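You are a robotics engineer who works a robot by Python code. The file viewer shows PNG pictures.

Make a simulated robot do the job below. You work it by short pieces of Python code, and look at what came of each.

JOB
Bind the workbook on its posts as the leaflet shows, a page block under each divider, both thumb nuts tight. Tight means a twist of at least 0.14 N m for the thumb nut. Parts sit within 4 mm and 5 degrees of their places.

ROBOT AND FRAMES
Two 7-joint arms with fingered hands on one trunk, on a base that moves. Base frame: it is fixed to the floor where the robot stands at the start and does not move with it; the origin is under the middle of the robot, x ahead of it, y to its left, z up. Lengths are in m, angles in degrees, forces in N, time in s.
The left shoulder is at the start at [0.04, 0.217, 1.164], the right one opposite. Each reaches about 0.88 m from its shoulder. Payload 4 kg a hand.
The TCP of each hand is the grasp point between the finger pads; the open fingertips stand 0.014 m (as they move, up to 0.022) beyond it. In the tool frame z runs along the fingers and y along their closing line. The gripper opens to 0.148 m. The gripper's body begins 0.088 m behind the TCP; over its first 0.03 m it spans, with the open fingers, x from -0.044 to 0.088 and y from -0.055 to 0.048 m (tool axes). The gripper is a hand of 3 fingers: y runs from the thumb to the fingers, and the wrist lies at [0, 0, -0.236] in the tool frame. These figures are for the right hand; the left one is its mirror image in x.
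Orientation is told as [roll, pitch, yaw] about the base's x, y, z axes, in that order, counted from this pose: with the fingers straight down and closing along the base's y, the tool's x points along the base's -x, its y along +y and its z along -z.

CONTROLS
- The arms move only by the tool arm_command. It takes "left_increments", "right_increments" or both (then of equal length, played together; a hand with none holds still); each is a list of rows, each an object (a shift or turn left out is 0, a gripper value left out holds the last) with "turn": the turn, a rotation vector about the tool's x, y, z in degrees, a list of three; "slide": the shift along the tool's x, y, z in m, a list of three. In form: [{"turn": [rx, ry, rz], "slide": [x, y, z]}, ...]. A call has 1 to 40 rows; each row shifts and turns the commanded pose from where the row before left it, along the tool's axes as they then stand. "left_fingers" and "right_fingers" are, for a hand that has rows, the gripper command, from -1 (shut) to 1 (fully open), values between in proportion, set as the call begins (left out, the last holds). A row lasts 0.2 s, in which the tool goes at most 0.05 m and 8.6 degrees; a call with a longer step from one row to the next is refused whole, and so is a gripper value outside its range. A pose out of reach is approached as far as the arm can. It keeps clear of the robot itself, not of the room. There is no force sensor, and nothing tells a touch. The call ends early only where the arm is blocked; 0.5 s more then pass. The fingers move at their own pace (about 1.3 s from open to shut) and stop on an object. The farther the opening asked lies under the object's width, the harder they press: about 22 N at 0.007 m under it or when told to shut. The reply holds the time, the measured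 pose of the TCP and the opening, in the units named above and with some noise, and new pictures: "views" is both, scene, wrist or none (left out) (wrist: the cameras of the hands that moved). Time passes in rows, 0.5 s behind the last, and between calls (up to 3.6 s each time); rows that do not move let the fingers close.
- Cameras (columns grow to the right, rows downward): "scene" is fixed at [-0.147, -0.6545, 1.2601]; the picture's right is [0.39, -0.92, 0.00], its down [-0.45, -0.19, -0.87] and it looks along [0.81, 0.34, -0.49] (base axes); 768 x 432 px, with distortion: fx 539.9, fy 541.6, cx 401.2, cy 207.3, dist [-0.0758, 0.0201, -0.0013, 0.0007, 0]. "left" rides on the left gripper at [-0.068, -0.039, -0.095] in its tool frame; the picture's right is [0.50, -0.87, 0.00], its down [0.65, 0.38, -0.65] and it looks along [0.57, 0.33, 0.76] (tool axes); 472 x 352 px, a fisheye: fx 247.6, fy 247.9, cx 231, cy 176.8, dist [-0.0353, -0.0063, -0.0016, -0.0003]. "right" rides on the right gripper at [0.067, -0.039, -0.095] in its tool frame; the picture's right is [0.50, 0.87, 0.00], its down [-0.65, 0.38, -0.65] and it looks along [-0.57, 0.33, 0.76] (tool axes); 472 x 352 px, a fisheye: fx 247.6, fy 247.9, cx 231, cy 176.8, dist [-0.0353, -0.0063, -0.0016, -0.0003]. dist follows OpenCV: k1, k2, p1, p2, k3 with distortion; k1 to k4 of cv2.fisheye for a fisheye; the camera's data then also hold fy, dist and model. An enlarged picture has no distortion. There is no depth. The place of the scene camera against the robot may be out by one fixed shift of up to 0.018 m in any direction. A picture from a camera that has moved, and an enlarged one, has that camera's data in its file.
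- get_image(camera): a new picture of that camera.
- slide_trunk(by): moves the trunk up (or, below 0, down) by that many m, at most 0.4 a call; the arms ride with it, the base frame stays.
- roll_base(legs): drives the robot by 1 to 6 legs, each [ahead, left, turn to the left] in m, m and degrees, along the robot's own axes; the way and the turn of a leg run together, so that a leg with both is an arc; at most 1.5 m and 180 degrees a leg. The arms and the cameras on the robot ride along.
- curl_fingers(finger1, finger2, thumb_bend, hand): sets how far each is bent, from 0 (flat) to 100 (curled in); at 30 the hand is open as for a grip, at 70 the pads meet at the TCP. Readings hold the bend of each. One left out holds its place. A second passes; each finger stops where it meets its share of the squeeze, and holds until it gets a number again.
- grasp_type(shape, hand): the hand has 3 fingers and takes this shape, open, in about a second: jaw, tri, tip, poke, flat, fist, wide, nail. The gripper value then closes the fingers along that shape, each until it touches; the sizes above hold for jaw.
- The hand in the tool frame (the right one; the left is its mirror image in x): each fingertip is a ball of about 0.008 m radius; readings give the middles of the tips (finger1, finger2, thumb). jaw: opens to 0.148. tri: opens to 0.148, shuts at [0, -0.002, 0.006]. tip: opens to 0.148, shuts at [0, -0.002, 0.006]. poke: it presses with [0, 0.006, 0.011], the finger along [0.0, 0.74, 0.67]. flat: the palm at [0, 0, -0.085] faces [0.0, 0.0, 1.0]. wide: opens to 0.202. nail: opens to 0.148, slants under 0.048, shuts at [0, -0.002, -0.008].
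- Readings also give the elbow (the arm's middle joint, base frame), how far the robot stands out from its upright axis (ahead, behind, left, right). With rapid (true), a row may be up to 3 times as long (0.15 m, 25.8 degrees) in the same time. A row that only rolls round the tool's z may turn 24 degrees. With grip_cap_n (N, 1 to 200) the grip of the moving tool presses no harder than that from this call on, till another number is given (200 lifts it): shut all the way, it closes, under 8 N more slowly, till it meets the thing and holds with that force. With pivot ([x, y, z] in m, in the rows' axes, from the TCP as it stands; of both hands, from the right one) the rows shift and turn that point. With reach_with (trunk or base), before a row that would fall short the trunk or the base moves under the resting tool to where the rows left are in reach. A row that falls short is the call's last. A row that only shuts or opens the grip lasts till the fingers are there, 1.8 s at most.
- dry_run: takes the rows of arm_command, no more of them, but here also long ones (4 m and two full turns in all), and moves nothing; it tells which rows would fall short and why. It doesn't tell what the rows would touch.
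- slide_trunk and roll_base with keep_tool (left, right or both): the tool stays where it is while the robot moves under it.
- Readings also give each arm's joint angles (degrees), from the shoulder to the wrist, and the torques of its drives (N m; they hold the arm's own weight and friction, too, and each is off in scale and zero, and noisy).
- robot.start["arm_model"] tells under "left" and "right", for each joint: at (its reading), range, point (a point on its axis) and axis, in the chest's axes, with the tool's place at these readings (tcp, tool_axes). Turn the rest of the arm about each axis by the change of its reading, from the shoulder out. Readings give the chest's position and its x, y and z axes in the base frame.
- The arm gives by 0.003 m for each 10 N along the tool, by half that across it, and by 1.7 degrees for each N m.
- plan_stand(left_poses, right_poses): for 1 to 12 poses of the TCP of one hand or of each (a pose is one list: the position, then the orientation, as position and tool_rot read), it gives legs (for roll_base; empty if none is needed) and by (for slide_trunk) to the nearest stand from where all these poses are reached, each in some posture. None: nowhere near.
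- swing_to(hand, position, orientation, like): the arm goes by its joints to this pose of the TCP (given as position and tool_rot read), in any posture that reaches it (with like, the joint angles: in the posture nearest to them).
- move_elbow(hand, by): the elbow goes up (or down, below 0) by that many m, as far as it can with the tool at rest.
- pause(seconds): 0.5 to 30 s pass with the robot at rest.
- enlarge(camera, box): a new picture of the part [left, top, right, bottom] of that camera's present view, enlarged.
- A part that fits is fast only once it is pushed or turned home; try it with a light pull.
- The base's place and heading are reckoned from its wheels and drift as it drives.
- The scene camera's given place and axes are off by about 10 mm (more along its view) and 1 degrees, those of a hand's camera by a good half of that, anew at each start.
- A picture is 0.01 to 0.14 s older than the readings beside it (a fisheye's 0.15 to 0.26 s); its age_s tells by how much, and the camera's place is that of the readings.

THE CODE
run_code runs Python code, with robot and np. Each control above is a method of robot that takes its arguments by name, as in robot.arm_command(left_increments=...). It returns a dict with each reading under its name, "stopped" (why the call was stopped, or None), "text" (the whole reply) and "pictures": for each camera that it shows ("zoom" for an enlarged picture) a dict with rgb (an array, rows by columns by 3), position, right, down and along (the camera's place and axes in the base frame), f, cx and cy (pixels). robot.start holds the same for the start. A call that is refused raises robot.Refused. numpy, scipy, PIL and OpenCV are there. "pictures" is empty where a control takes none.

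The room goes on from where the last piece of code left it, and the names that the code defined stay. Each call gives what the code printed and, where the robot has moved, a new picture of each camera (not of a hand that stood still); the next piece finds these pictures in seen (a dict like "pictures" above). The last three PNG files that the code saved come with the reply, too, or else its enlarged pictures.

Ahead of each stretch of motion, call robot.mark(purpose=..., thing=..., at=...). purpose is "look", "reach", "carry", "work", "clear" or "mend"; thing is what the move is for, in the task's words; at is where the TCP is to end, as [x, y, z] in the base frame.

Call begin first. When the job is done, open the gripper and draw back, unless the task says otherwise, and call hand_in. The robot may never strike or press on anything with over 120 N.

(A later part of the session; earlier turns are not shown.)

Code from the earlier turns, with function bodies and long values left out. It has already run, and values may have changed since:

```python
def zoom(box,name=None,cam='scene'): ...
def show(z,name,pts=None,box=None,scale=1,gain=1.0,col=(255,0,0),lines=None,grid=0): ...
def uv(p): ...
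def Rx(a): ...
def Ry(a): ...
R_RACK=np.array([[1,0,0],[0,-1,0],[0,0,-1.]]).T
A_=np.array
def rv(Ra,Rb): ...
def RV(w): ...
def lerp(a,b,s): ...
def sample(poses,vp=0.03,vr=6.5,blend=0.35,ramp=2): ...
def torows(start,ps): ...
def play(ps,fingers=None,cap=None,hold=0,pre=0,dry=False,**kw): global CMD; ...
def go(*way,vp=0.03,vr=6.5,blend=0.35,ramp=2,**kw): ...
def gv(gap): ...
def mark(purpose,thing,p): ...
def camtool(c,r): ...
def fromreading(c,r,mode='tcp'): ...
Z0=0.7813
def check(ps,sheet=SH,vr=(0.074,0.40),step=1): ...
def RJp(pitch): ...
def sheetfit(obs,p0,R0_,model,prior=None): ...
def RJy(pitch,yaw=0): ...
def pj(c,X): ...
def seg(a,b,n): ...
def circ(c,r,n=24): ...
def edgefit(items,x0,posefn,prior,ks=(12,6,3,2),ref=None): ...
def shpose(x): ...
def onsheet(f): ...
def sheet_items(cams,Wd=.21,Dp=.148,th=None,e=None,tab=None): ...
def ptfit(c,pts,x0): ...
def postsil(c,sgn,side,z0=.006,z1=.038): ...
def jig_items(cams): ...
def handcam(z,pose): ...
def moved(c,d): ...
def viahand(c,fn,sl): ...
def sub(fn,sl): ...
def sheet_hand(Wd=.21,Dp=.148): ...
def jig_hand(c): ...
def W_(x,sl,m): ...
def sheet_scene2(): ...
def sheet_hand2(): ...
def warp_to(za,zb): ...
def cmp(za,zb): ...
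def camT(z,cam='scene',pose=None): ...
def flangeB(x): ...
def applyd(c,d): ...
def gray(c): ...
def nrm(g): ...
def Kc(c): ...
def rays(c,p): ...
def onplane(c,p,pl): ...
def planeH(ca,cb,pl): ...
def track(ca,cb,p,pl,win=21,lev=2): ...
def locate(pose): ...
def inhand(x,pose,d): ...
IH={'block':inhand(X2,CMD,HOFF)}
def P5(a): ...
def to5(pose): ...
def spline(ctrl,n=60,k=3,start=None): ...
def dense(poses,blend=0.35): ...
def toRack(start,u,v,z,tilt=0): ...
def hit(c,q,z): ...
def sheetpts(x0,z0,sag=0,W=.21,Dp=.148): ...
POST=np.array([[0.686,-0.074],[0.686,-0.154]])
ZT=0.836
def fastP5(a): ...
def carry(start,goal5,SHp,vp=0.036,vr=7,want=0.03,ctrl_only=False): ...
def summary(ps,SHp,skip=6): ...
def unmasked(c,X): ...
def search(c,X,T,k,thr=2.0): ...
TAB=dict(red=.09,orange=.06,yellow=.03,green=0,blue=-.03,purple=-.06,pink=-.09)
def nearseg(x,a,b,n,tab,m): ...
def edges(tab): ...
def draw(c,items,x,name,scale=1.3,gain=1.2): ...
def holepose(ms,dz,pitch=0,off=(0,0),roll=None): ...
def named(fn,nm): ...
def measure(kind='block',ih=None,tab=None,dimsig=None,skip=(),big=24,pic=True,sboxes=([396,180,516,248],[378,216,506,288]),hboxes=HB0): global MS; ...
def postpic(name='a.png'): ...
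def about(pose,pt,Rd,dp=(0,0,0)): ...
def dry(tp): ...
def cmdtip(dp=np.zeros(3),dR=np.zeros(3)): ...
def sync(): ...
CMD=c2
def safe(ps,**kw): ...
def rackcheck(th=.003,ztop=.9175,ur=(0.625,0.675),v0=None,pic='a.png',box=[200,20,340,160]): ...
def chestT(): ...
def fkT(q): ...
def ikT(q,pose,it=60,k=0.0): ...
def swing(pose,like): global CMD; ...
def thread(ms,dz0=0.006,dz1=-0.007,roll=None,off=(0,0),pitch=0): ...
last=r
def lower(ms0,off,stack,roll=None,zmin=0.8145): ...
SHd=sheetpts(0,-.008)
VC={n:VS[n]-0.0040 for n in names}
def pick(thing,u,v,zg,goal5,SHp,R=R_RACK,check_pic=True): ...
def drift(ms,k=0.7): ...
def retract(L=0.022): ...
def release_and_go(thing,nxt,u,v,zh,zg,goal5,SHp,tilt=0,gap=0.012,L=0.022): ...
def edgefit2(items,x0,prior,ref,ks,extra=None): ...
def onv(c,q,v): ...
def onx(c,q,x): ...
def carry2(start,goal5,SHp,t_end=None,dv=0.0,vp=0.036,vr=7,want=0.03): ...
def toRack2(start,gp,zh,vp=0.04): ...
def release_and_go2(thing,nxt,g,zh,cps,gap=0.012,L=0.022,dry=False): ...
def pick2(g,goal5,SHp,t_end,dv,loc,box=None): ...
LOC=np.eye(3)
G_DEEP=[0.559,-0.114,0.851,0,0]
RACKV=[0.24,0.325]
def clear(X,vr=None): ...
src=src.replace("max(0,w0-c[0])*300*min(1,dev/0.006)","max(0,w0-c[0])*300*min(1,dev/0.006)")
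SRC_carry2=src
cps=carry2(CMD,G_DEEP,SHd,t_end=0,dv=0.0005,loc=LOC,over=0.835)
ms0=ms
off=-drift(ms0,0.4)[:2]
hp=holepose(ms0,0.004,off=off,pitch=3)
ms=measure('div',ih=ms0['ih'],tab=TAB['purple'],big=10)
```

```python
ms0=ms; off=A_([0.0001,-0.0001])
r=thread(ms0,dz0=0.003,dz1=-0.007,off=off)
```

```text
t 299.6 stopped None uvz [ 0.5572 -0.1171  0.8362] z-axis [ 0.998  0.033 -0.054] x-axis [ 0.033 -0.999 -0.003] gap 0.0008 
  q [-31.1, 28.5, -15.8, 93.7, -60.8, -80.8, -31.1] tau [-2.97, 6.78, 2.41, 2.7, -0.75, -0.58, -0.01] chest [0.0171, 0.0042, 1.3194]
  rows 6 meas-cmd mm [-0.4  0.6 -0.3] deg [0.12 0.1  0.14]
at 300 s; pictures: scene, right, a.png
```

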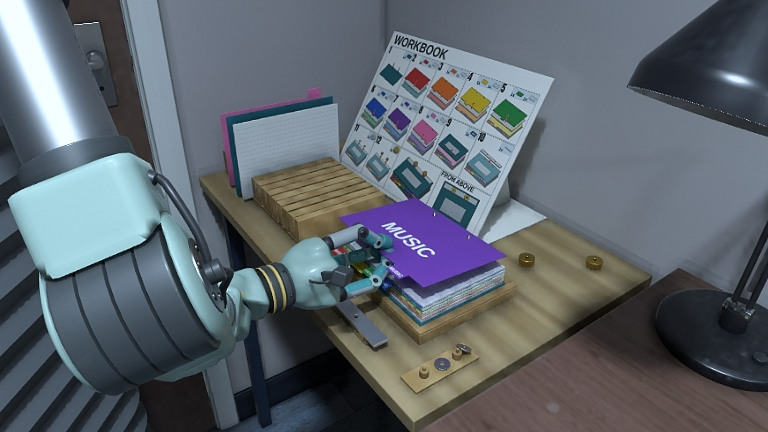

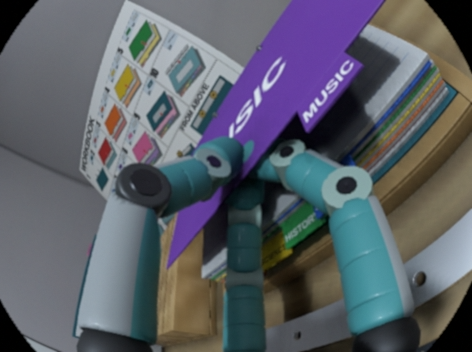

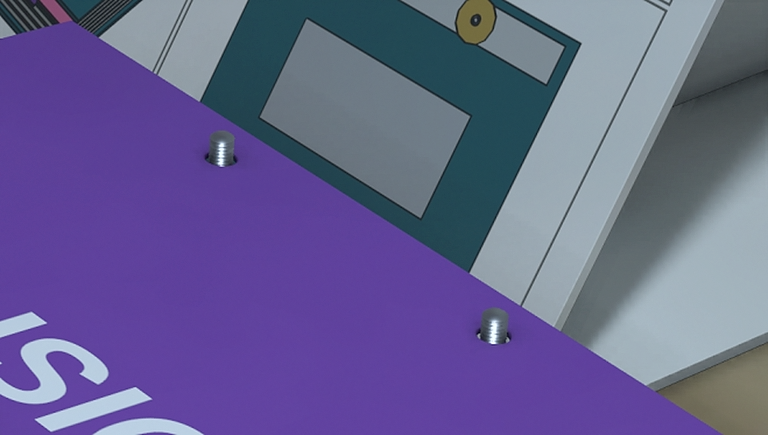

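```python
src=SRC_carry2.replace("over=0.934):","over=0.934,fr=(0.05,0.22,0.5,0.8,1.0),fv=(0,0.05,0.25,0.55,1.0)):").replace("; fr=[0.05,0.22,0.5,0.8,1.0]; fv=[0,0.05,0.25,0.55,1.0]","")
exec(src); SRC_carry2=src
FR=(0.18,0.5,0.82,0.95,1.0)
RACKV=[0.272,0.325]; LOC=np.eye(3)
g=(A_([0.5995,VC['W8']-0.003,0.909]),Rx(24)@R_RACK)
cps=carry2(g,G_DEEP,SHd,t_end=2,dv=0.002,loc=LOC,over=0.835,fr=FR,fv=FR); check(cps,SHd,step=2)
def lowerpose(ms0,off,stack):
    dz=-0.053+stack+0.0075; ztcp=0.7784+0.004+stack+0.027
    for pit in np.arange(0,14,.25):
        b=holepose(ms0,dz,pitch=pit,off=off)
        if b[0][2]>=ztcp: return b
b=lowerpose(ms0,off,0.023); rt=(b[0]+[-0.028,0,0.002],b[1]); ps=toRack2(rt,g,0.944)
for name,c_ in (('low',cps),('high',carry2(g,G_DEEP,SHd,t_end=2,dv=0.002,loc=LOC,fr=FR,fv=FR))):
    rr=robot.dry_run(right_increments=torows(CMD,[b,rt]+ps+[g]+c_[1::3]+[c_[-1]])); print(name,len(ps),rr['text'])
```

```text
0 [0.6   0.25  0.912] [ 0.    0.34 -0.94] sheet [-0.04   0.032  0.335  0.     0.135] hand [0.018 0.155 0.287 0.118 0.145] wr-sh 0.52
2 [0.6   0.251 0.927] [ 0.    0.1  -0.99] sheet [-0.034  0.035  0.336  0.007  0.167] hand [0.02  0.164 0.305 0.132 0.131] wr-sh 0.54
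4 [0.6   0.251 0.955] [ 0.    0.03 -1.  ] sheet [-0.007  0.049  0.332  0.034  0.176] hand [0.021 0.178 0.322 0.16  0.127] wr-sh 0.55
6 [0.598 0.233 0.996] [ 0.    0.09 -1.  ] sheet [0.018 0.07  0.317 0.075 0.181] hand [0.061 0.204 0.326 0.201 0.148] wr-sh 0.52
8 [0.593 0.179 0.991] [ 0.06  0.25 -0.97] sheet [0.033 0.069 0.264 0.075 0.196] hand [0.1   0.208 0.275 0.196 0.212] wr-sh 0.45
10 [0.589 0.129 0.983] [ 0.16  0.38 -0.91] sheet [0.035 0.066 0.21  0.076 0.21 ] hand [0.142 0.213 0.228 0.189 0.272] wr-sh 0.40
12 [0.584 0.088 0.973] [ 0.3   0.47 -0.83] sheet [0.037 0.06  0.162 0.077 0.223] hand [0.139 0.218 0.195 0.18  0.318] wr-sh 0.36
14 [0.58  0.054 0.96 ] [ 0.46  0.51 -0.73] sheet [0.038 0.054 0.121 0.079 0.238] hand [0.126 0.218 0.173 0.167 0.355] wr-sh 0.33
16 [0.576 0.022 0.944] [ 0.63  0.49 -0.6 ] sheet [0.04  0.05  0.082 0.081 0.26 ] hand [0.107 0.212 0.155 0.143 0.386] wr-sh 0.33
18 [ 0.572 -0.013  0.926] [ 0.78  0.42 -0.46] sheet [0.042 0.049 0.05  0.082 0.296] hand [0.096 0.206 0.14  0.114 0.415] wr-sh 0.34
20 [ 0.568 -0.049  0.907] [ 0.9   0.3  -0.31] sheet [0.045 0.054 0.039 0.086 0.341] hand [0.091 0.2   0.129 0.087 0.444] wr-sh 0.37
22 [ 0.563 -0.084  0.889] [ 0.98  0.15 -0.15] sheet [0.05  0.073 0.038 0.09  0.394] hand [0.095 0.195 0.121 0.06  0.472] wr-sh 0.42
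24 [ 0.559 -0.112  0.862] [ 1.    0.01 -0.01] sheet [0.069 0.077 0.028 0.083 0.44 ] hand [0.108 0.186 0.122 0.027 0.493] wr-sh 0.47
25 [ 0.559 -0.114  0.851] [ 1. -0.  0.] sheet [0.067 0.073 0.019 0.073 0.444] hand [0.11  0.18  0.121 0.015 0.495] wr-sh 0.48
low 19 every row is in reach
right fingertips at the last pose, as now bent (base frame): [[0.418, -0.397, 0.846], [0.424, -0.389, 0.846], [0.421, -0.392, 0.857]]
high 19 every row is in reach
right fingertips at the last pose, as now bent (base frame): [[0.418, -0.397, 0.846], [0.423, -0.389, 0.846], [0.421, -0.392, 0.857]]
at 300 s; pictures: scene
```

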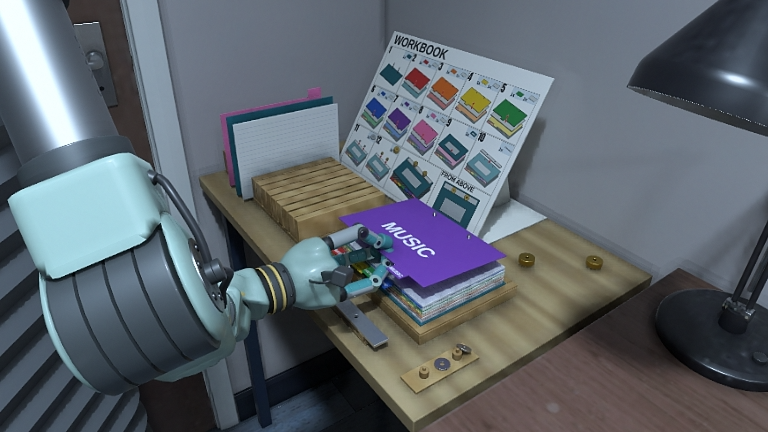

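```python
r=lower(ms0,off,0.023)
RACKV=[0.245,0.325]
release_and_go2('purple divider','page block',g,0.944,cps,gap=0.014,L=0.028)
RACKV=[0.272,0.325]
v=rackcheck()
z=zoom([180,100,310,230],cam='right'); show(z,'c.png',gain=1.9,scale=2,grid=50)
```

```text
lower to [ 0.5588 -0.1177  0.8326] pitch 5.25
t 300.9 stopped None uvz [ 0.5587 -0.1175  0.8318] z-axis [ 0.989  0.028 -0.143] x-axis [ 0.028 -1.    -0.002] gap 0.0008 
  q [-32.4, 30.2, -15.2, 98.0, -54.6, -78.0, -37.1] tau [-2.4, 7.49, 1.97, 4.23, -0.67, -0.34, -0.01] chest [0.0171, 0.0042, 1.3194]
  rows 5 meas-cmd mm [-0.1  0.2 -0.8] deg [-0.14 -0.05 -0.15]
n 17 sheet min [0. 0. 0. 0. 0.] hand min [0.03  0.183 0.137 0.016 0.174] wr-sh 0.346
t 302.9 stopped None uvz [ 0.5277 -0.1161  0.8331] z-axis [ 0.989  0.031 -0.146] x-axis [ 0.031 -1.    -0.002] gap 0.0136 
  q [-34.8, 27.9, -16.0, 100.4, -56.6, -80.2, -37.0] tau [-4.72, 6.13, 1.96, 4.14, -0.8, -0.6, -0.14] chest [0.0166, 0.0045, 1.3194]
  rows 4 meas-cmd mm [-3.1  1.6 -1.5] deg [-0.14  0.15  0.05]
t 309.0 stopped None uvz [0.6026 0.25   0.9449] z-axis [-0.005  0.405 -0.914] x-axis [ 1.    -0.    -0.005] gap 0.0136 
  q [44.7, 46.3, -46.8, 90.1, 90.3, -86.3, -166.3] tau [14.35, 6.94, 6.7, 2.51, 0.04, 0.56, -0.11] chest [0.0203, 0.0039, 1.3228]
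  rows 21 meas-cmd mm [3.1 0.7 0.9] deg [-0.1  0.3  0. ]
[[0.0123, 0.008, 0.0062], [-0.013, 0.0072, 0.0057], [-0.0001, -0.0154, 0.006]]
sheet mid v 0.2543, from TCP 0.0050
at 309 s; pictures: scene, right, b.png, a.png, c.png
```

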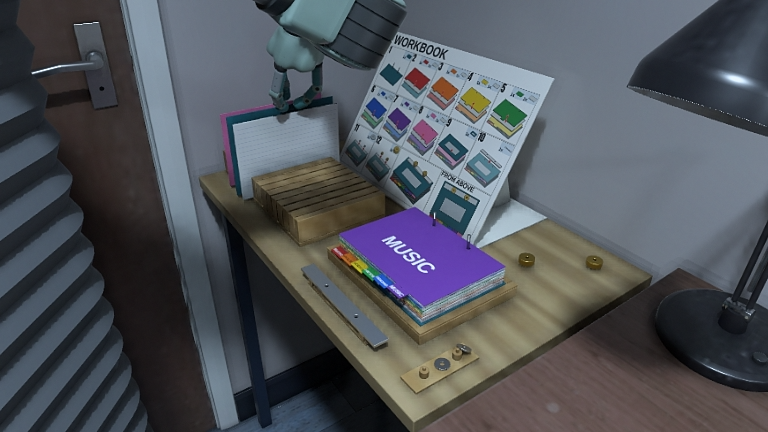

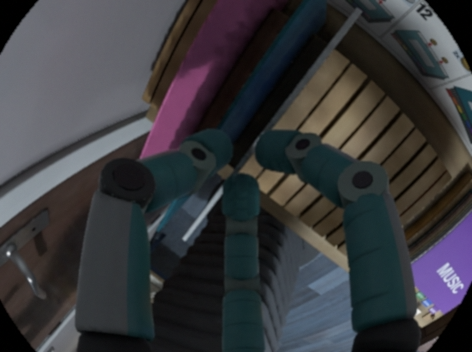

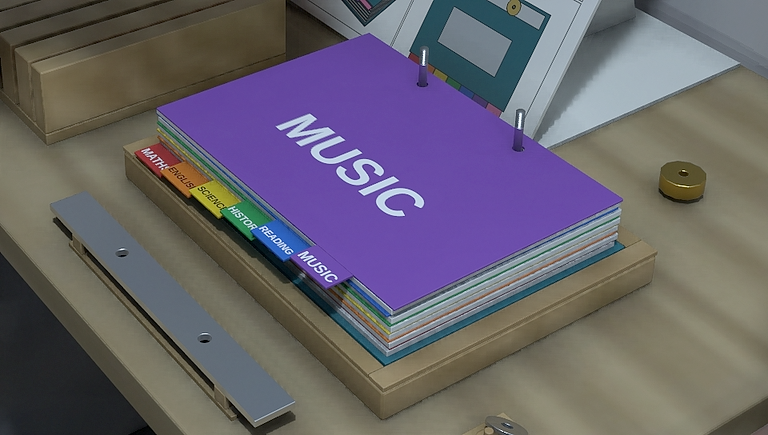

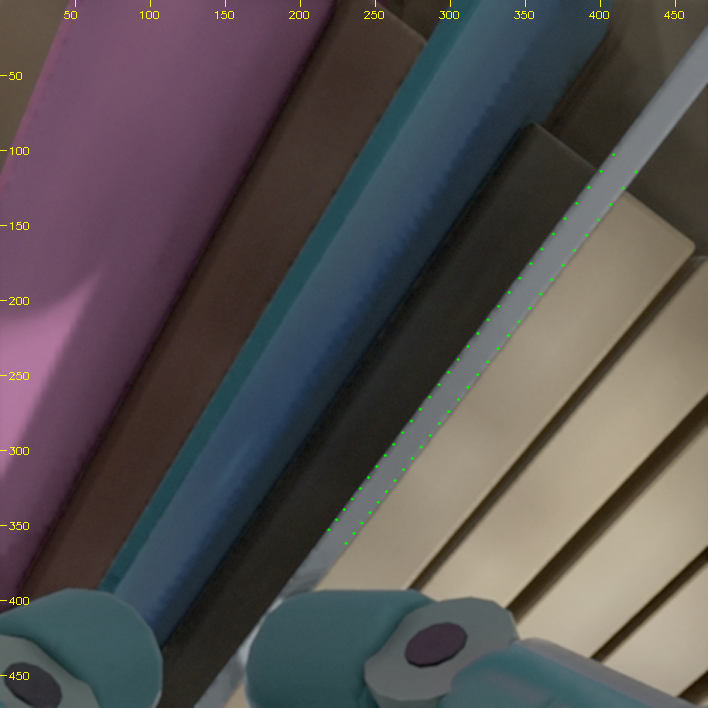

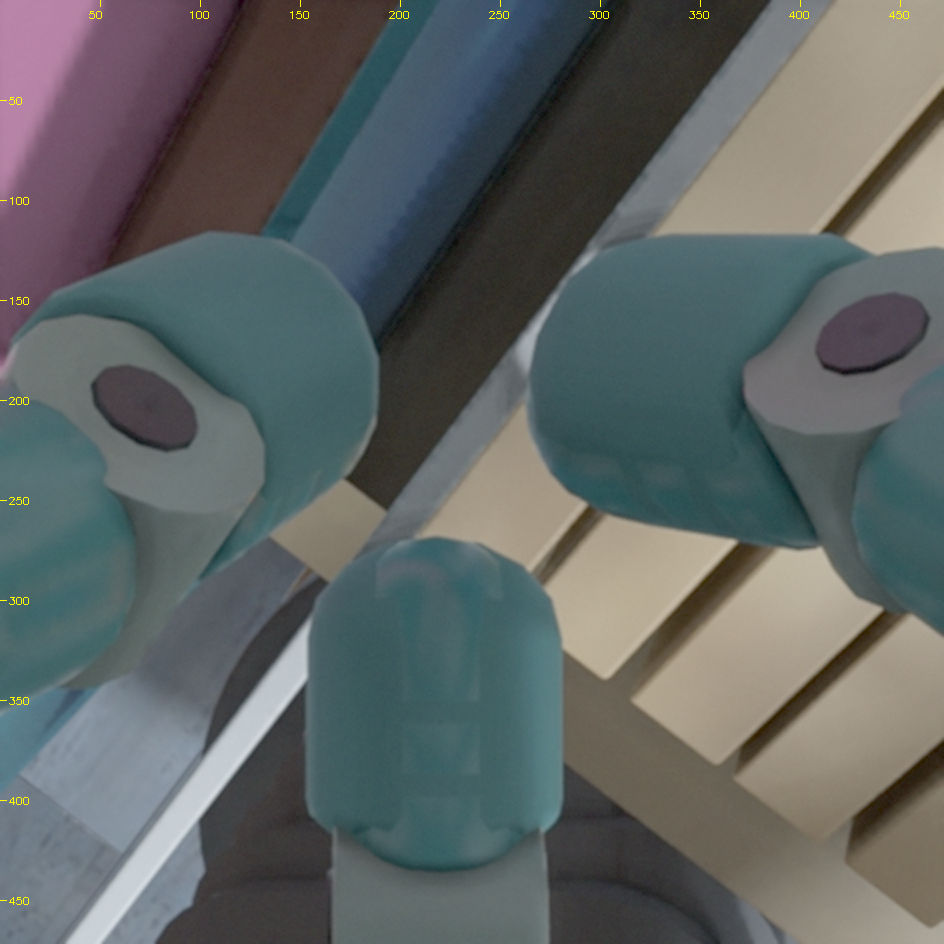

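```python
g=(A_([0.5985,CMD[0][1]-0.0043,0.909]),CMD[1])
down=sample([CMD,(g[0]+[0,0,0.026],g[1]),g],0.007,ramp=1)
cps=carry2(g,G_DEEP,SHd,t_end=2,dv=0.0045,loc=LOC,over=0.84,fr=FR,fv=FR); summary(cps,SHd,skip=6)
rr=robot.dry_run(right_increments=torows(CMD,down+cps)); print(len(down+cps),rr['text'][:200])
assert 'every row is in reach' in rr['text']
r=play(down,fingers=gv(0.0175)); r=play([CMD],fingers=-1,hold=2); print(r['right_fingertips'])
zh=zoom([170,90,310,230],cam='right'); show(zh,'c.png',gain=1.8,grid=50,scale=1.5)
z2=zoom([215,65,355,160]); show(z2,'b.png',gain=1.4,scale=1.2)
```

```text
n 26 sheet min [0.019 0.049 0.019 0.073 0.182] hand min [0.021 0.156 0.121 0.015 0.129] wr-sh 0.327
33 every row is in reach
right fingertips at the last pose, as now bent (base frame): [[0.415, -0.403, 0.842], [0.429, -0.381, 0.843], [0.422, -0.392, 0.865]]
t 310.9 stopped None uvz [0.5991 0.2436 0.9072] z-axis [-0.004  0.405 -0.914] x-axis [ 1.    -0.002 -0.005] gap 0.0164 
  q [40.8, 45.5, -46.5, 88.0, 86.7, -81.6, -170.0] tau [13.55, 7.74, 6.0, 2.49, 0.09, 0.58, -0.16] chest [0.0205, 0.0042, 1.3228]
  rows 7 meas-cmd mm [ 0.6 -1.4 -1.8] deg [-0.1  0.3 -0.1]
t 312.1 stopped None uvz [0.5996 0.2424 0.909 ] z-axis [-0.004  0.4   -0.916] x-axis [ 1.    -0.002 -0.005] gap 0.0035 
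  q [41.0, 45.5, -46.7, 87.9, 86.7, -81.9, -169.8] tau [16.16, 7.03, 6.83, 2.87, 0.16, 0.98, -0.08] chest [0.0203, 0.004, 1.3228]
  rows 3 meas-cmd mm [ 1.1 -2.6  0. ] deg [-0.4  0.3 -0.1]
[[0.0051, 0.0043, 0.0056], [-0.0053, 0.0039, 0.0049], [0.0008, -0.0129, 0.0055]]
at 312 s; pictures: scene, right, c.png, b.png
```

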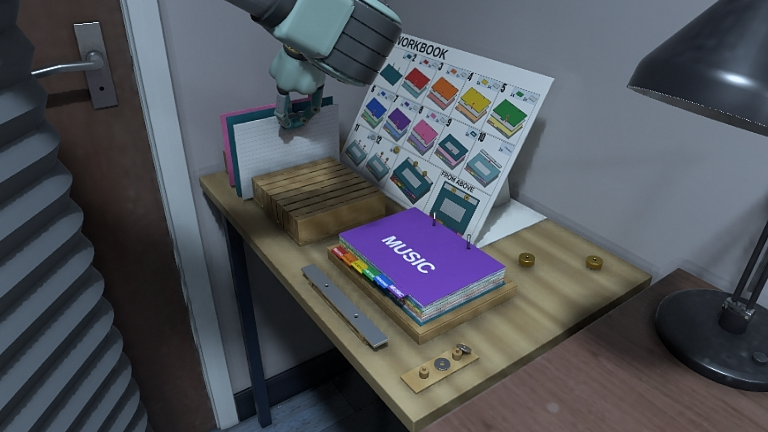

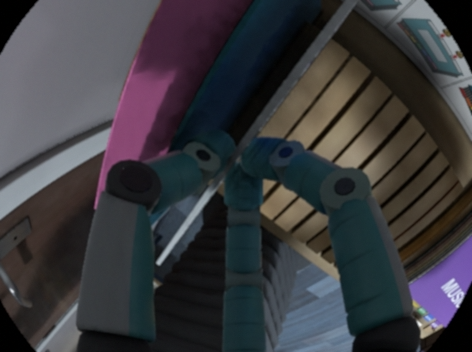

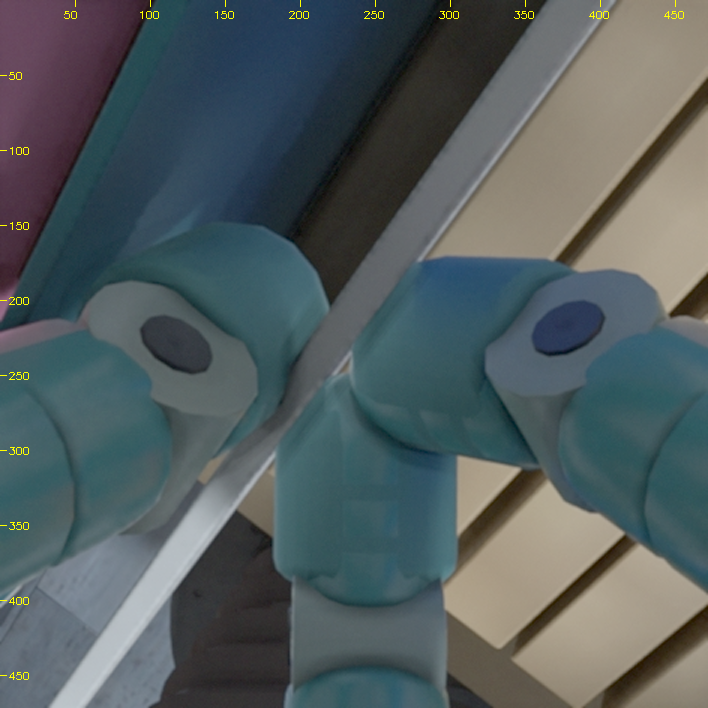

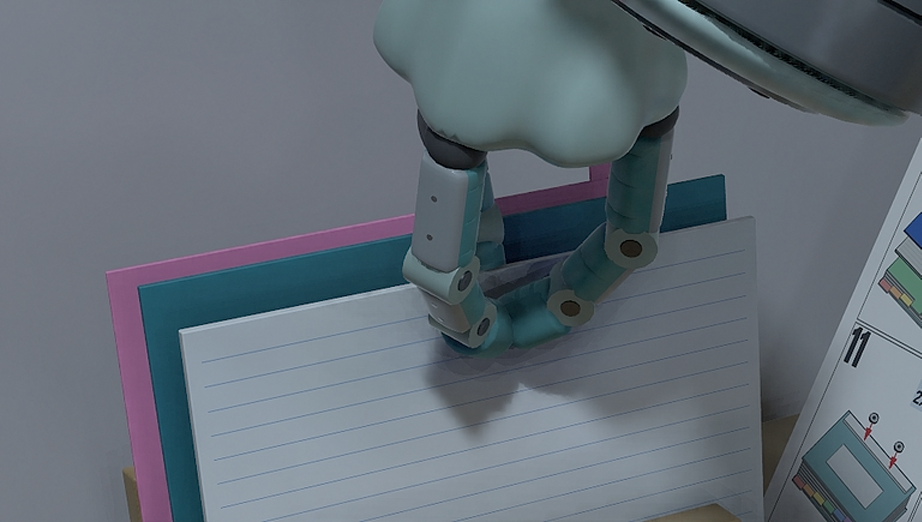

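```python
mark('carry','page block',G_DEEP[:3])
r=safe(cps[:5],hold=0); print(r['right_fingertips'])
zh=zoom([170,90,310,230],cam='right'); show(zh,'c.png',gain=1.8,grid=50,scale=1.2)
z2=zoom([190,50,370,220]); show(z2,'b.png',gain=1.4,scale=1.2)
```

```text
t 313.6 stopped None uvz [0.5983 0.2511 0.9526] z-axis [ 0.002  0.035 -0.999] x-axis [ 1.    -0.003  0.002] gap 0.0037 
  q [59.6, 37.4, -60.0, 78.4, 101.9, -113.1, -150.6] tau [18.24, 4.11, 5.72, 2.23, -0.01, 0.18, -0.02] chest [0.0186, 0.0046, 1.3232]
  rows 5 meas-cmd mm [-0.2  1.6 -2.4] deg [-0.  -0.1 -0.2]
[[0.0051, 0.0043, 0.0056], [-0.0053, 0.0039, 0.0049], [-0.0002, -0.0096, 0.0053]]
at 314 s; pictures: scene, right, c.png, b.png
```

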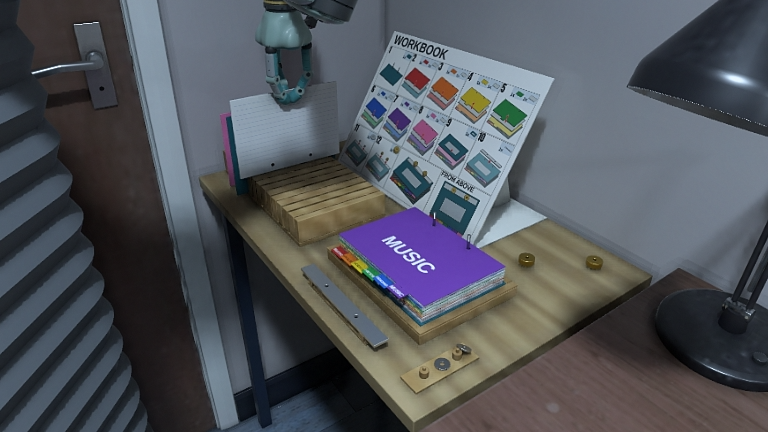

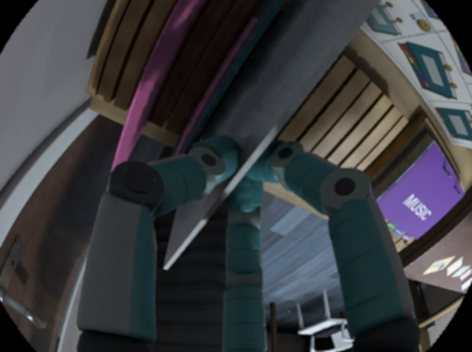

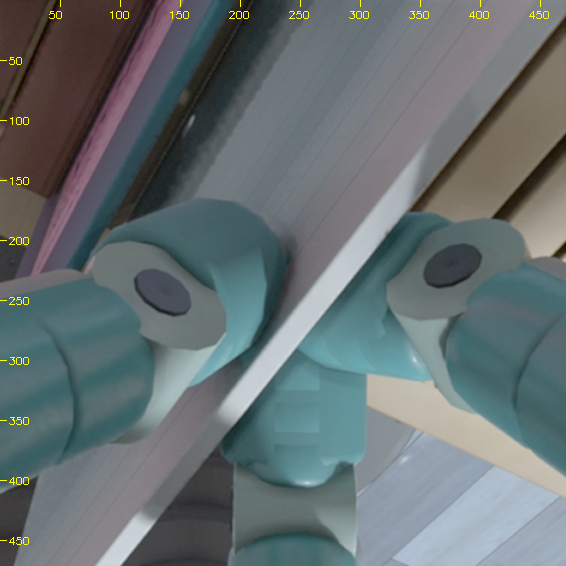

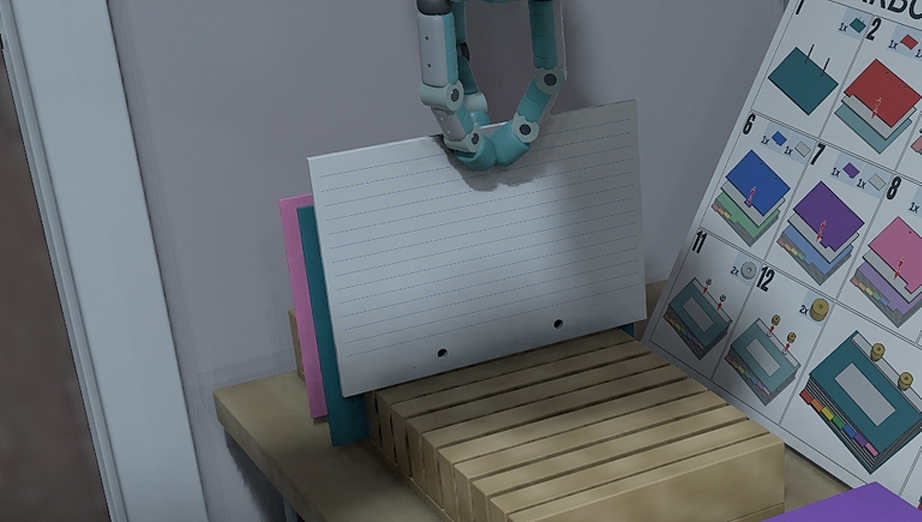

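```python
rest=[lerp(cps[4],cps[5],0.4)]+cps[5:]
r=safe(rest,hold=3)
ih=(A_([0.001,0.0045,0.129]),IH['block'][1])
ms=measure('block',ih=ih); print(drift(ms))
```

```text
t 318.6 stopped None uvz [ 0.5568 -0.1123  0.8491] z-axis [ 1.    -0.003 -0.002] x-axis [-0.003 -1.     0.002] gap 0.0037 
  q [-25.1, 37.3, -31.5, 94.6, -44.2, -102.3, -21.9] tau [-1.84, 9.47, 2.55, 3.44, -0.76, -0.65, -0.05] chest [0.0189, 0.0033, 1.3193]
  rows 25 meas-cmd mm [-2.2  1.7 -1.9] deg [-0.1  0.1 -0.2]
sheet [ 0.6899 -0.1074  0.8448] rpy [-0.29  3.36 -0.14] sd [0.08 0.08 0.06] dims [  2.93  12.31 104.73 148.32   3.16]
hole-post mm A [ 1.65  1.88 11.66] B [ 1.21  1.88 12.26] | cam [ 0.3  6.6 -5.5] [-0.06 -0.19 -0.15] leaf (97, 0.04)
far69:0.07 left14:0.14 hA39:0.12 hB37:0.16 far30:0.08 right56:0.15 near44:0.47 hB35:0.18 Hfar34:0.11 Hright31:0.10 Hnear23:0.44 Hfar52:0.32 Hnear11:0.50 Hleft21:0.07 Hnear49:0.43 Hfar69:0.11 Hright50:0.11 Hnear30:0.46
[ 0.001  -0.0004  0.0009]
at 319 s; pictures: scene, right, a.png
```

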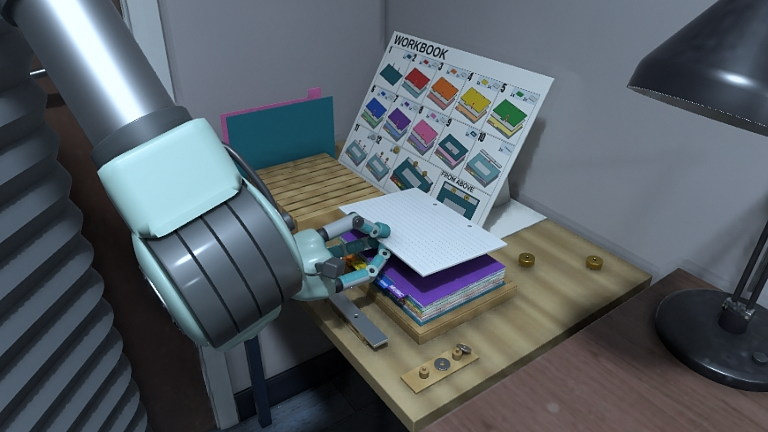

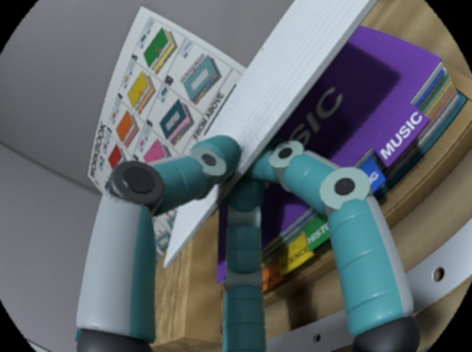

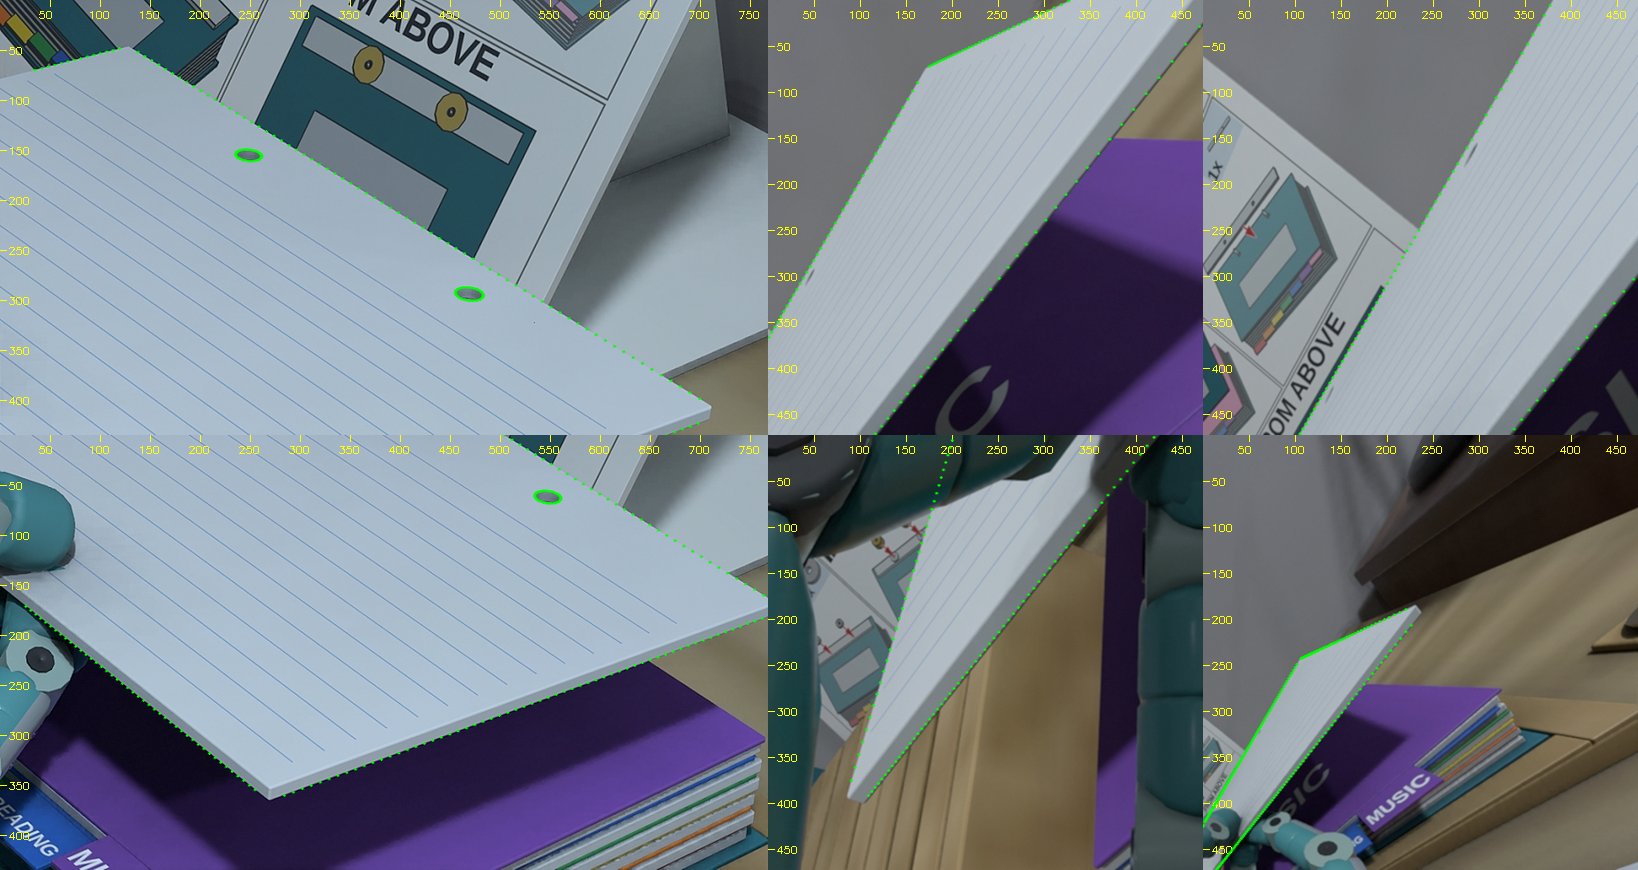

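```python
ms0=ms; off=-drift(ms0,0.6)[:2]
hp=holepose(ms0,0.0045,off=off,pitch=2); print(hp[0])
r=safe(sample([CMD,hp],0.004,1.2,0.25,1),hold=3)
ms=measure('block',ih=ms0['ih'],big=10); print(drift(ms), ms['ih'][0]-ms0['ih'][0])
```

```text
[ 0.5569 -0.1163  0.8481]
t 319.9 stopped None uvz [ 0.5565 -0.1162  0.8464] z-axis [ 0.999 -0.002 -0.035] x-axis [-0.002 -1.     0.003] gap 0.0037 
  q [-26.0, 38.2, -31.3, 96.0, -42.8, -101.4, -23.0] tau [-1.41, 9.25, 2.54, 2.44, -0.89, -0.8, -0.07] chest [0.019, 0.0032, 1.3193]
  rows 6 meas-cmd mm [-0.3  0.1 -1.7] deg [-0.21 -0.   -0.41]
sheet [ 0.6896 -0.1113  0.8385] rpy [-0.49  5.23 -0.09] sd [0.07 0.07 0.06] dims [  2.93  12.31 104.73 148.32   3.16]
hole-post mm A [ 1.23 -2.    5.25] B [ 0.9  -2.    6.12] | cam [ 1.8  5.7 -4.5] [-0.28 -0.3  -0.49] leaf (97, 0.03)
far67:0.05 left13:0.11 hA40:0.16 hB37:0.11 far35:0.07 right52:0.14 near44:0.11 hB36:0.13 Hfar38:0.03 Hright35:0.04 Hnear28:0.39 Hfar57:0.12 Hnear12:0.13 Hleft21:0.06 Hnear47:0.18 Hfar68:0.12 Hright50:0.07 Hnear29:0.62
[-0.0004  0.0014  0.0001] [0.0006 0.     0.0004]
at 320 s; pictures: scene, right, a.png
```

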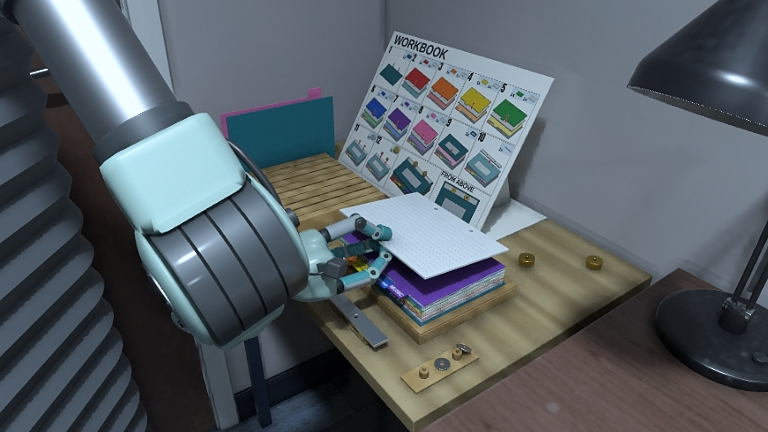

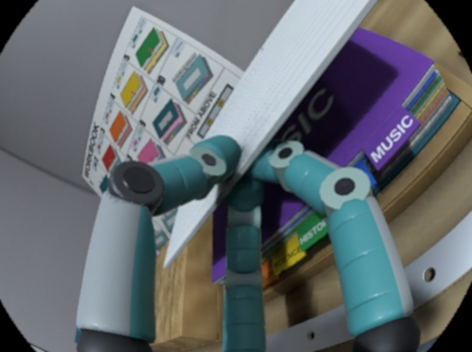

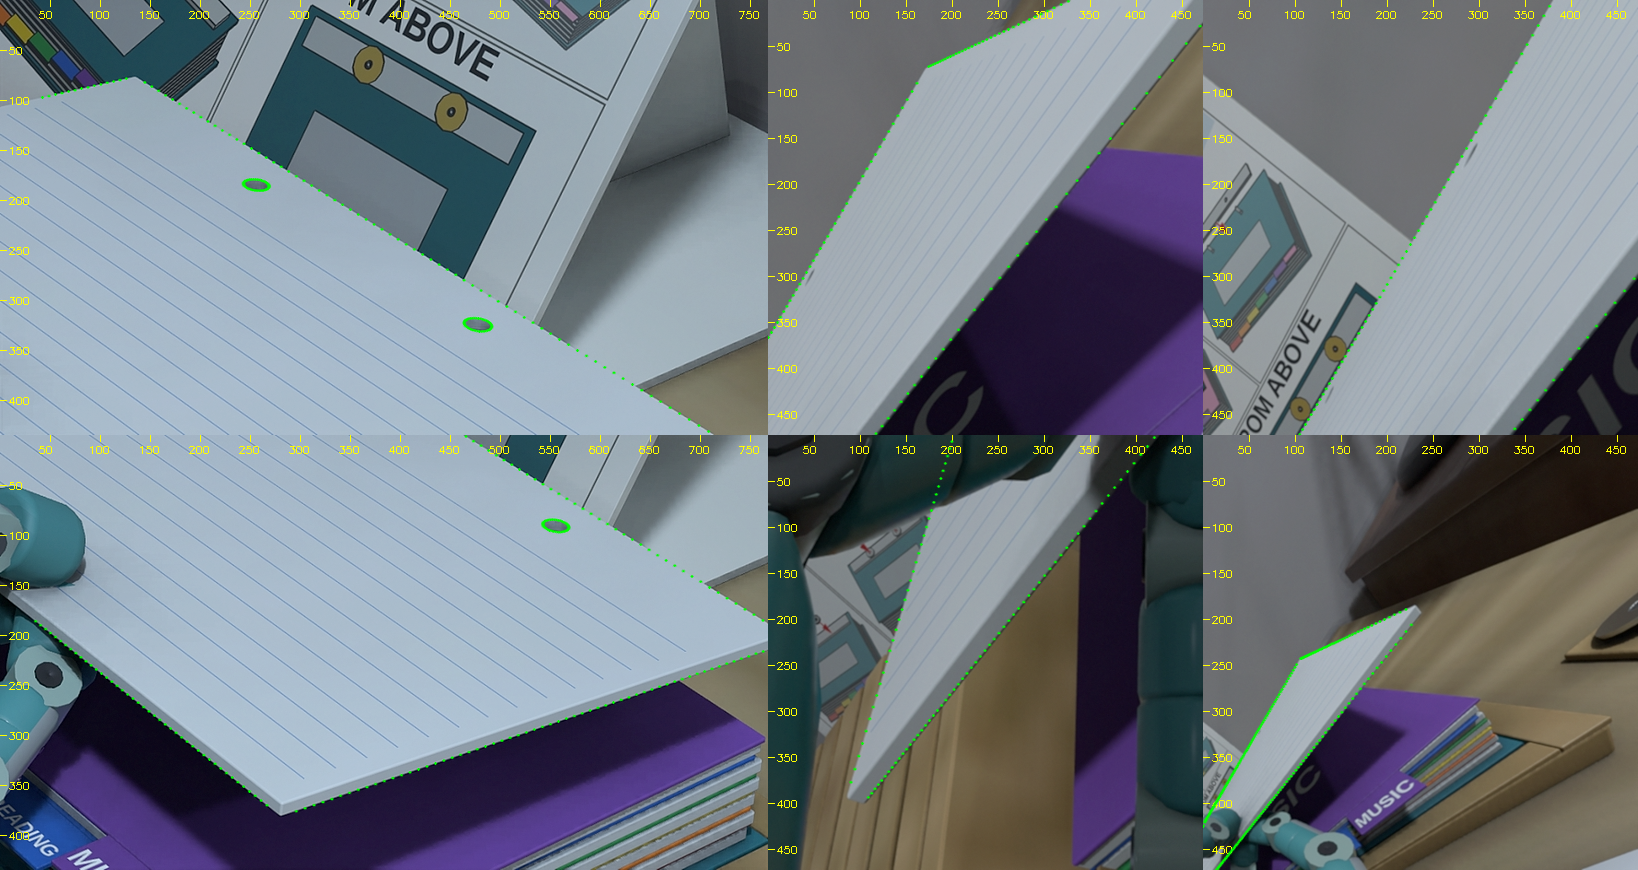

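```python
ms0=ms; off=A_([0.0001,-0.0004])
r=thread(ms0,dz0=0.0035,dz1=-0.007,off=off)
```

```text
t 321.4 stopped None uvz [ 0.5561 -0.115   0.8342] z-axis [ 0.999  0.005 -0.037] x-axis [ 0.005 -1.     0.002] gap 0.0039 
  q [-24.9, 37.3, -32.2, 92.9, -44.0, -100.3, -21.5] tau [-1.68, 8.63, 2.58, 3.52, -1.02, -0.74, 0.03] chest [0.019, 0.0033, 1.3193]
  rows 7 meas-cmd mm [ 0.2  0.3 -1.2] deg [-0.11  0.1  -0.26]
at 321 s; pictures: scene, right, a.png
```

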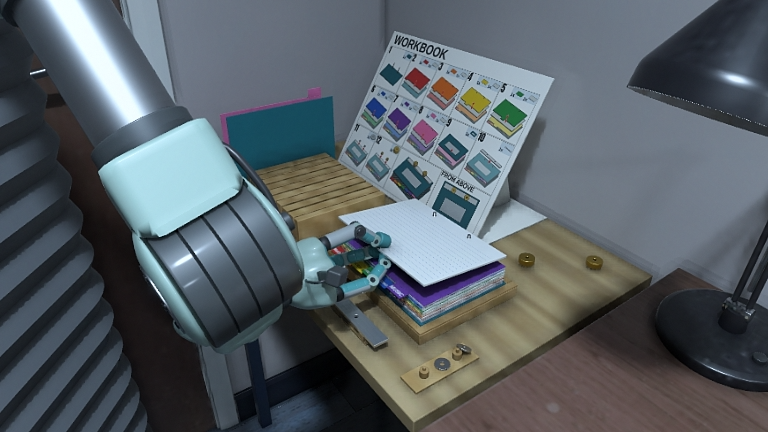

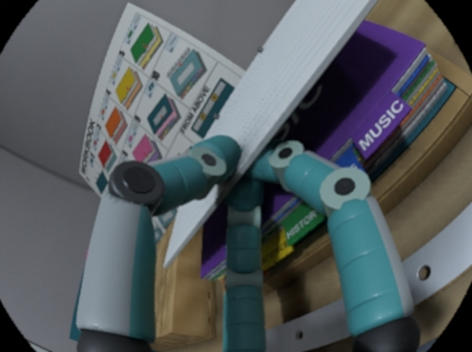

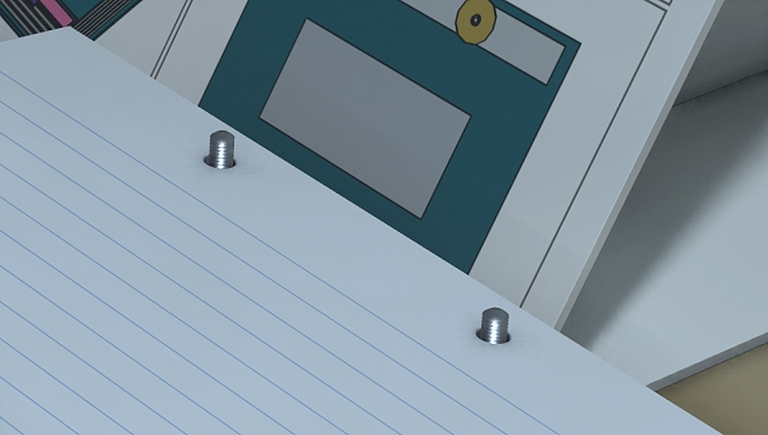

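```python
r=lower(ms0,off,0.024)
LOC=Ry(3); RACKV=[0.268,0.285]
G_DEEP=[0.559,-0.114,0.856,0,2]
g=(A_([0.5995,VC['pink']-0.003,0.909]),R_RACK@LOC)
cps=carry2(g,G_DEEP,SHd,t_end=0,dv=0,loc=LOC,over=0.928); summary(cps,SHd@LOC,skip=9)
RACKV=[0.268,0.325]
release_and_go2('page block','pink divider',g,0.944,cps,gap=0.018,L=0.028)
v=rackcheck(th=0.001,ur=(0.62,0.665))
```

```text
lower to [ 0.5571 -0.1152  0.8334] pitch 5.5
t 322.7 stopped None uvz [ 0.5567 -0.1139  0.8324] z-axis [ 0.991  0.006 -0.131] x-axis [ 0.005 -1.    -0.003] gap 0.0039 
  q [-26.1, 39.4, -31.7, 97.9, -39.1, -97.9, -25.6] tau [-2.0, 10.0, 2.51, 3.17, -0.79, -0.69, -0.07] chest [0.019, 0.0032, 1.3193]
  rows 5 meas-cmd mm [-0.4  1.3 -1. ] deg [ 0.14  0.   -0.25]
n 28 sheet min [0.024 0.058 0.019 0.073 0.13 ] hand min [0.004 0.162 0.121 0.022 0.06 ] wr-sh 0.294
n 19 sheet min [0. 0. 0. 0. 0.] hand min [0.024 0.192 0.137 0.016 0.086] wr-sh 0.345
t 324.8 stopped None uvz [ 0.5281 -0.1156  0.8359] z-axis [ 0.991  0.006 -0.132] x-axis [ 0.005 -1.    -0.005] gap 0.0175 
  q [-28.7, 37.6, -31.9, 100.3, -40.7, -100.3, -25.5] tau [-3.13, 7.33, 1.71, 2.38, -0.86, -0.63, -0.01] chest [0.017, 0.0031, 1.3198]
  rows 4 meas-cmd mm [-1.  -0.4  0.5] deg [ 0.23  0.1  -0.25]
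t 332.1 stopped None uvz [0.6008 0.3168 0.9421] z-axis [ 0.056 -0.004 -0.998] x-axis [ 0.998 -0.002  0.056] gap 0.0174 
  q [61.1, 23.5, -54.7, 62.2, 91.9, -116.8, -154.0] tau [18.85, 2.76, 4.5, 2.64, -0.03, 0.05, 0.06] chest [0.0206, 0.004, 1.3211]
  rows 23 meas-cmd mm [ 1.3  0.  -1.9] deg [-0.2  -0.2  -0.11]
[[0.015, 0.0091, 0.0064], [-0.0144, 0.0085, 0.0051], [0.0002, -0.0159, 0.0064]]
sheet mid v 0.3193, from TCP 0.0025
at 332 s; pictures: scene, right, b.png, a.png
```

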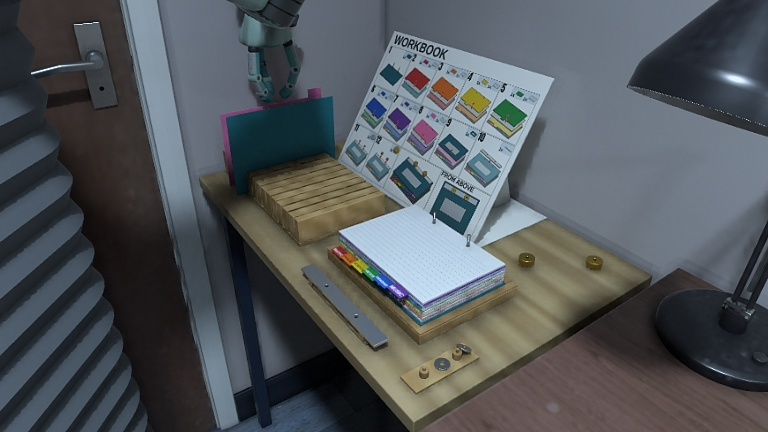

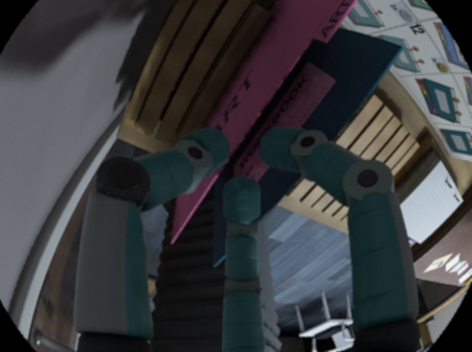

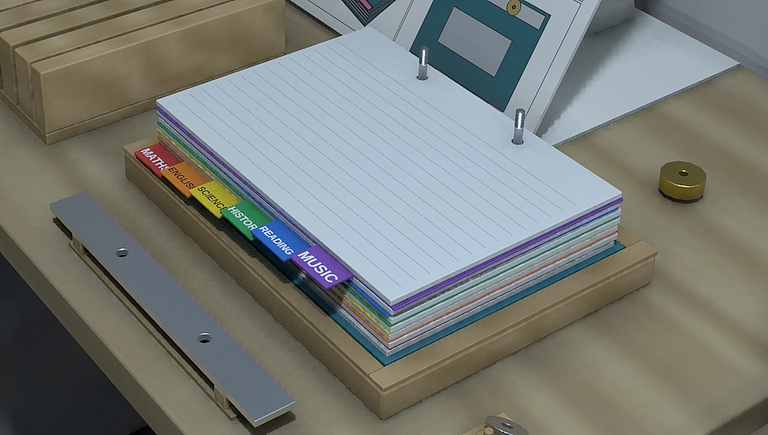

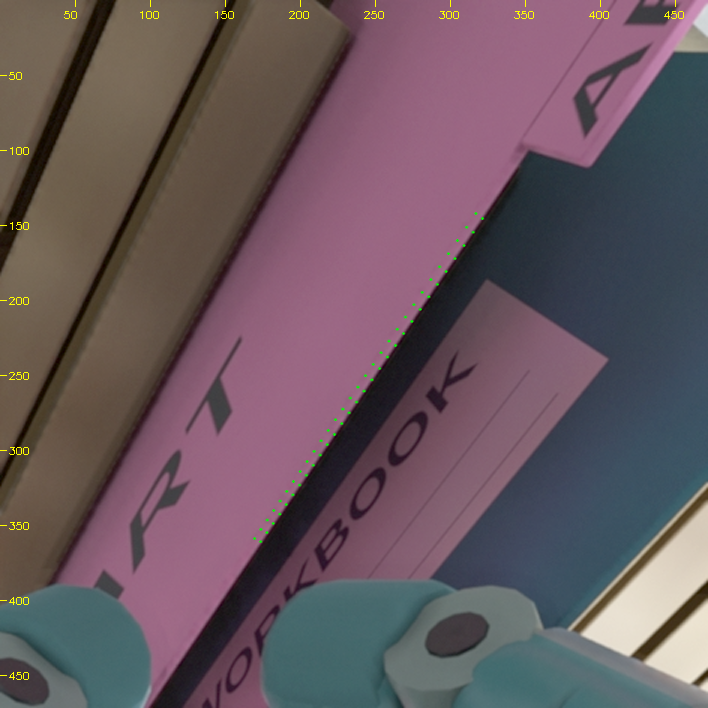

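```python
RACKV=[0.268,0.285]
g=(A_([0.5995,0.3148,0.909]),CMD[1])
down=sample([CMD,(g[0]+[0,0,0.026],g[1]),g],0.008,ramp=1)
cps=carry2(g,G_DEEP,SHd,t_end=0,dv=0.002,loc=LOC,over=0.928,fv=FR); summary(cps,SHd@LOC,skip=6)
rr=robot.dry_run(right_increments=torows(CMD,down+cps)); print(len(down+cps),rr['text'][:200])
assert 'every row is in reach' in rr['text']
r=play(down); r=play([CMD],fingers=-1,hold=2); print(r['right_fingertips'])
zh=zoom([170,90,310,230],cam='right'); show(zh,'c.png',gain=1.8,grid=50,scale=1.2)
print(np.round([p for p,R in cps[4:14]],3))
```

```text
n 28 sheet min [0.024 0.058 0.019 0.073 0.115] hand min [0.002 0.162 0.121 0.022 0.06 ] wr-sh 0.294
34 every row is in reach
right fingertips at the last pose, as now bent (base frame): [[0.413, -0.405, 0.846], [0.43, -0.38, 0.846], [0.422, -0.393, 0.872]]
t 333.9 stopped None uvz [0.5995 0.313  0.9073] z-axis [ 0.052 -0.004 -0.999] x-axis [ 0.999 -0.002  0.052] gap 0.0174 
  q [58.3, 22.6, -54.6, 59.2, 87.1, -111.1, -158.6] tau [19.18, 1.28, 4.48, 2.21, -0.16, 0.17, -0.01] chest [0.0206, 0.004, 1.3212]
  rows 6 meas-cmd mm [ 0.  -1.8 -1.7] deg [-0.2   0.   -0.11]
t 335.4 stopped None uvz [0.5998 0.3147 0.9072] z-axis [ 0.052 -0.004 -0.999] x-axis [ 0.999 -0.002  0.052] gap 0.0018 
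  q [58.3, 22.5, -54.6, 59.1, 87.0, -111.0, -158.6] tau [19.07, 3.8, 4.93, 2.84, -0.22, -0.25, -0.08] chest [0.0222, 0.0052, 1.3207]
  rows 3 meas-cmd mm [ 0.3 -0.1 -1.8] deg [-0.2   0.   -0.11]
[[0.0056, 0.002, 0.0046], [-0.0054, 0.0027, 0.0047], [0.0005, -0.0085, 0.0053]]
[[0.6   0.317 0.955]
 [0.599 0.317 0.98 ]
 [0.599 0.317 1.016]
 [0.599 0.317 1.052]
 [0.6   0.307 1.085]
 [0.6   0.275 1.097]
 [0.6   0.243 1.104]
 [0.6   0.211 1.106]
 [0.6   0.179 1.105]
 [0.601 0.147 1.1  ]]
at 335 s; pictures: scene, right, c.png
```

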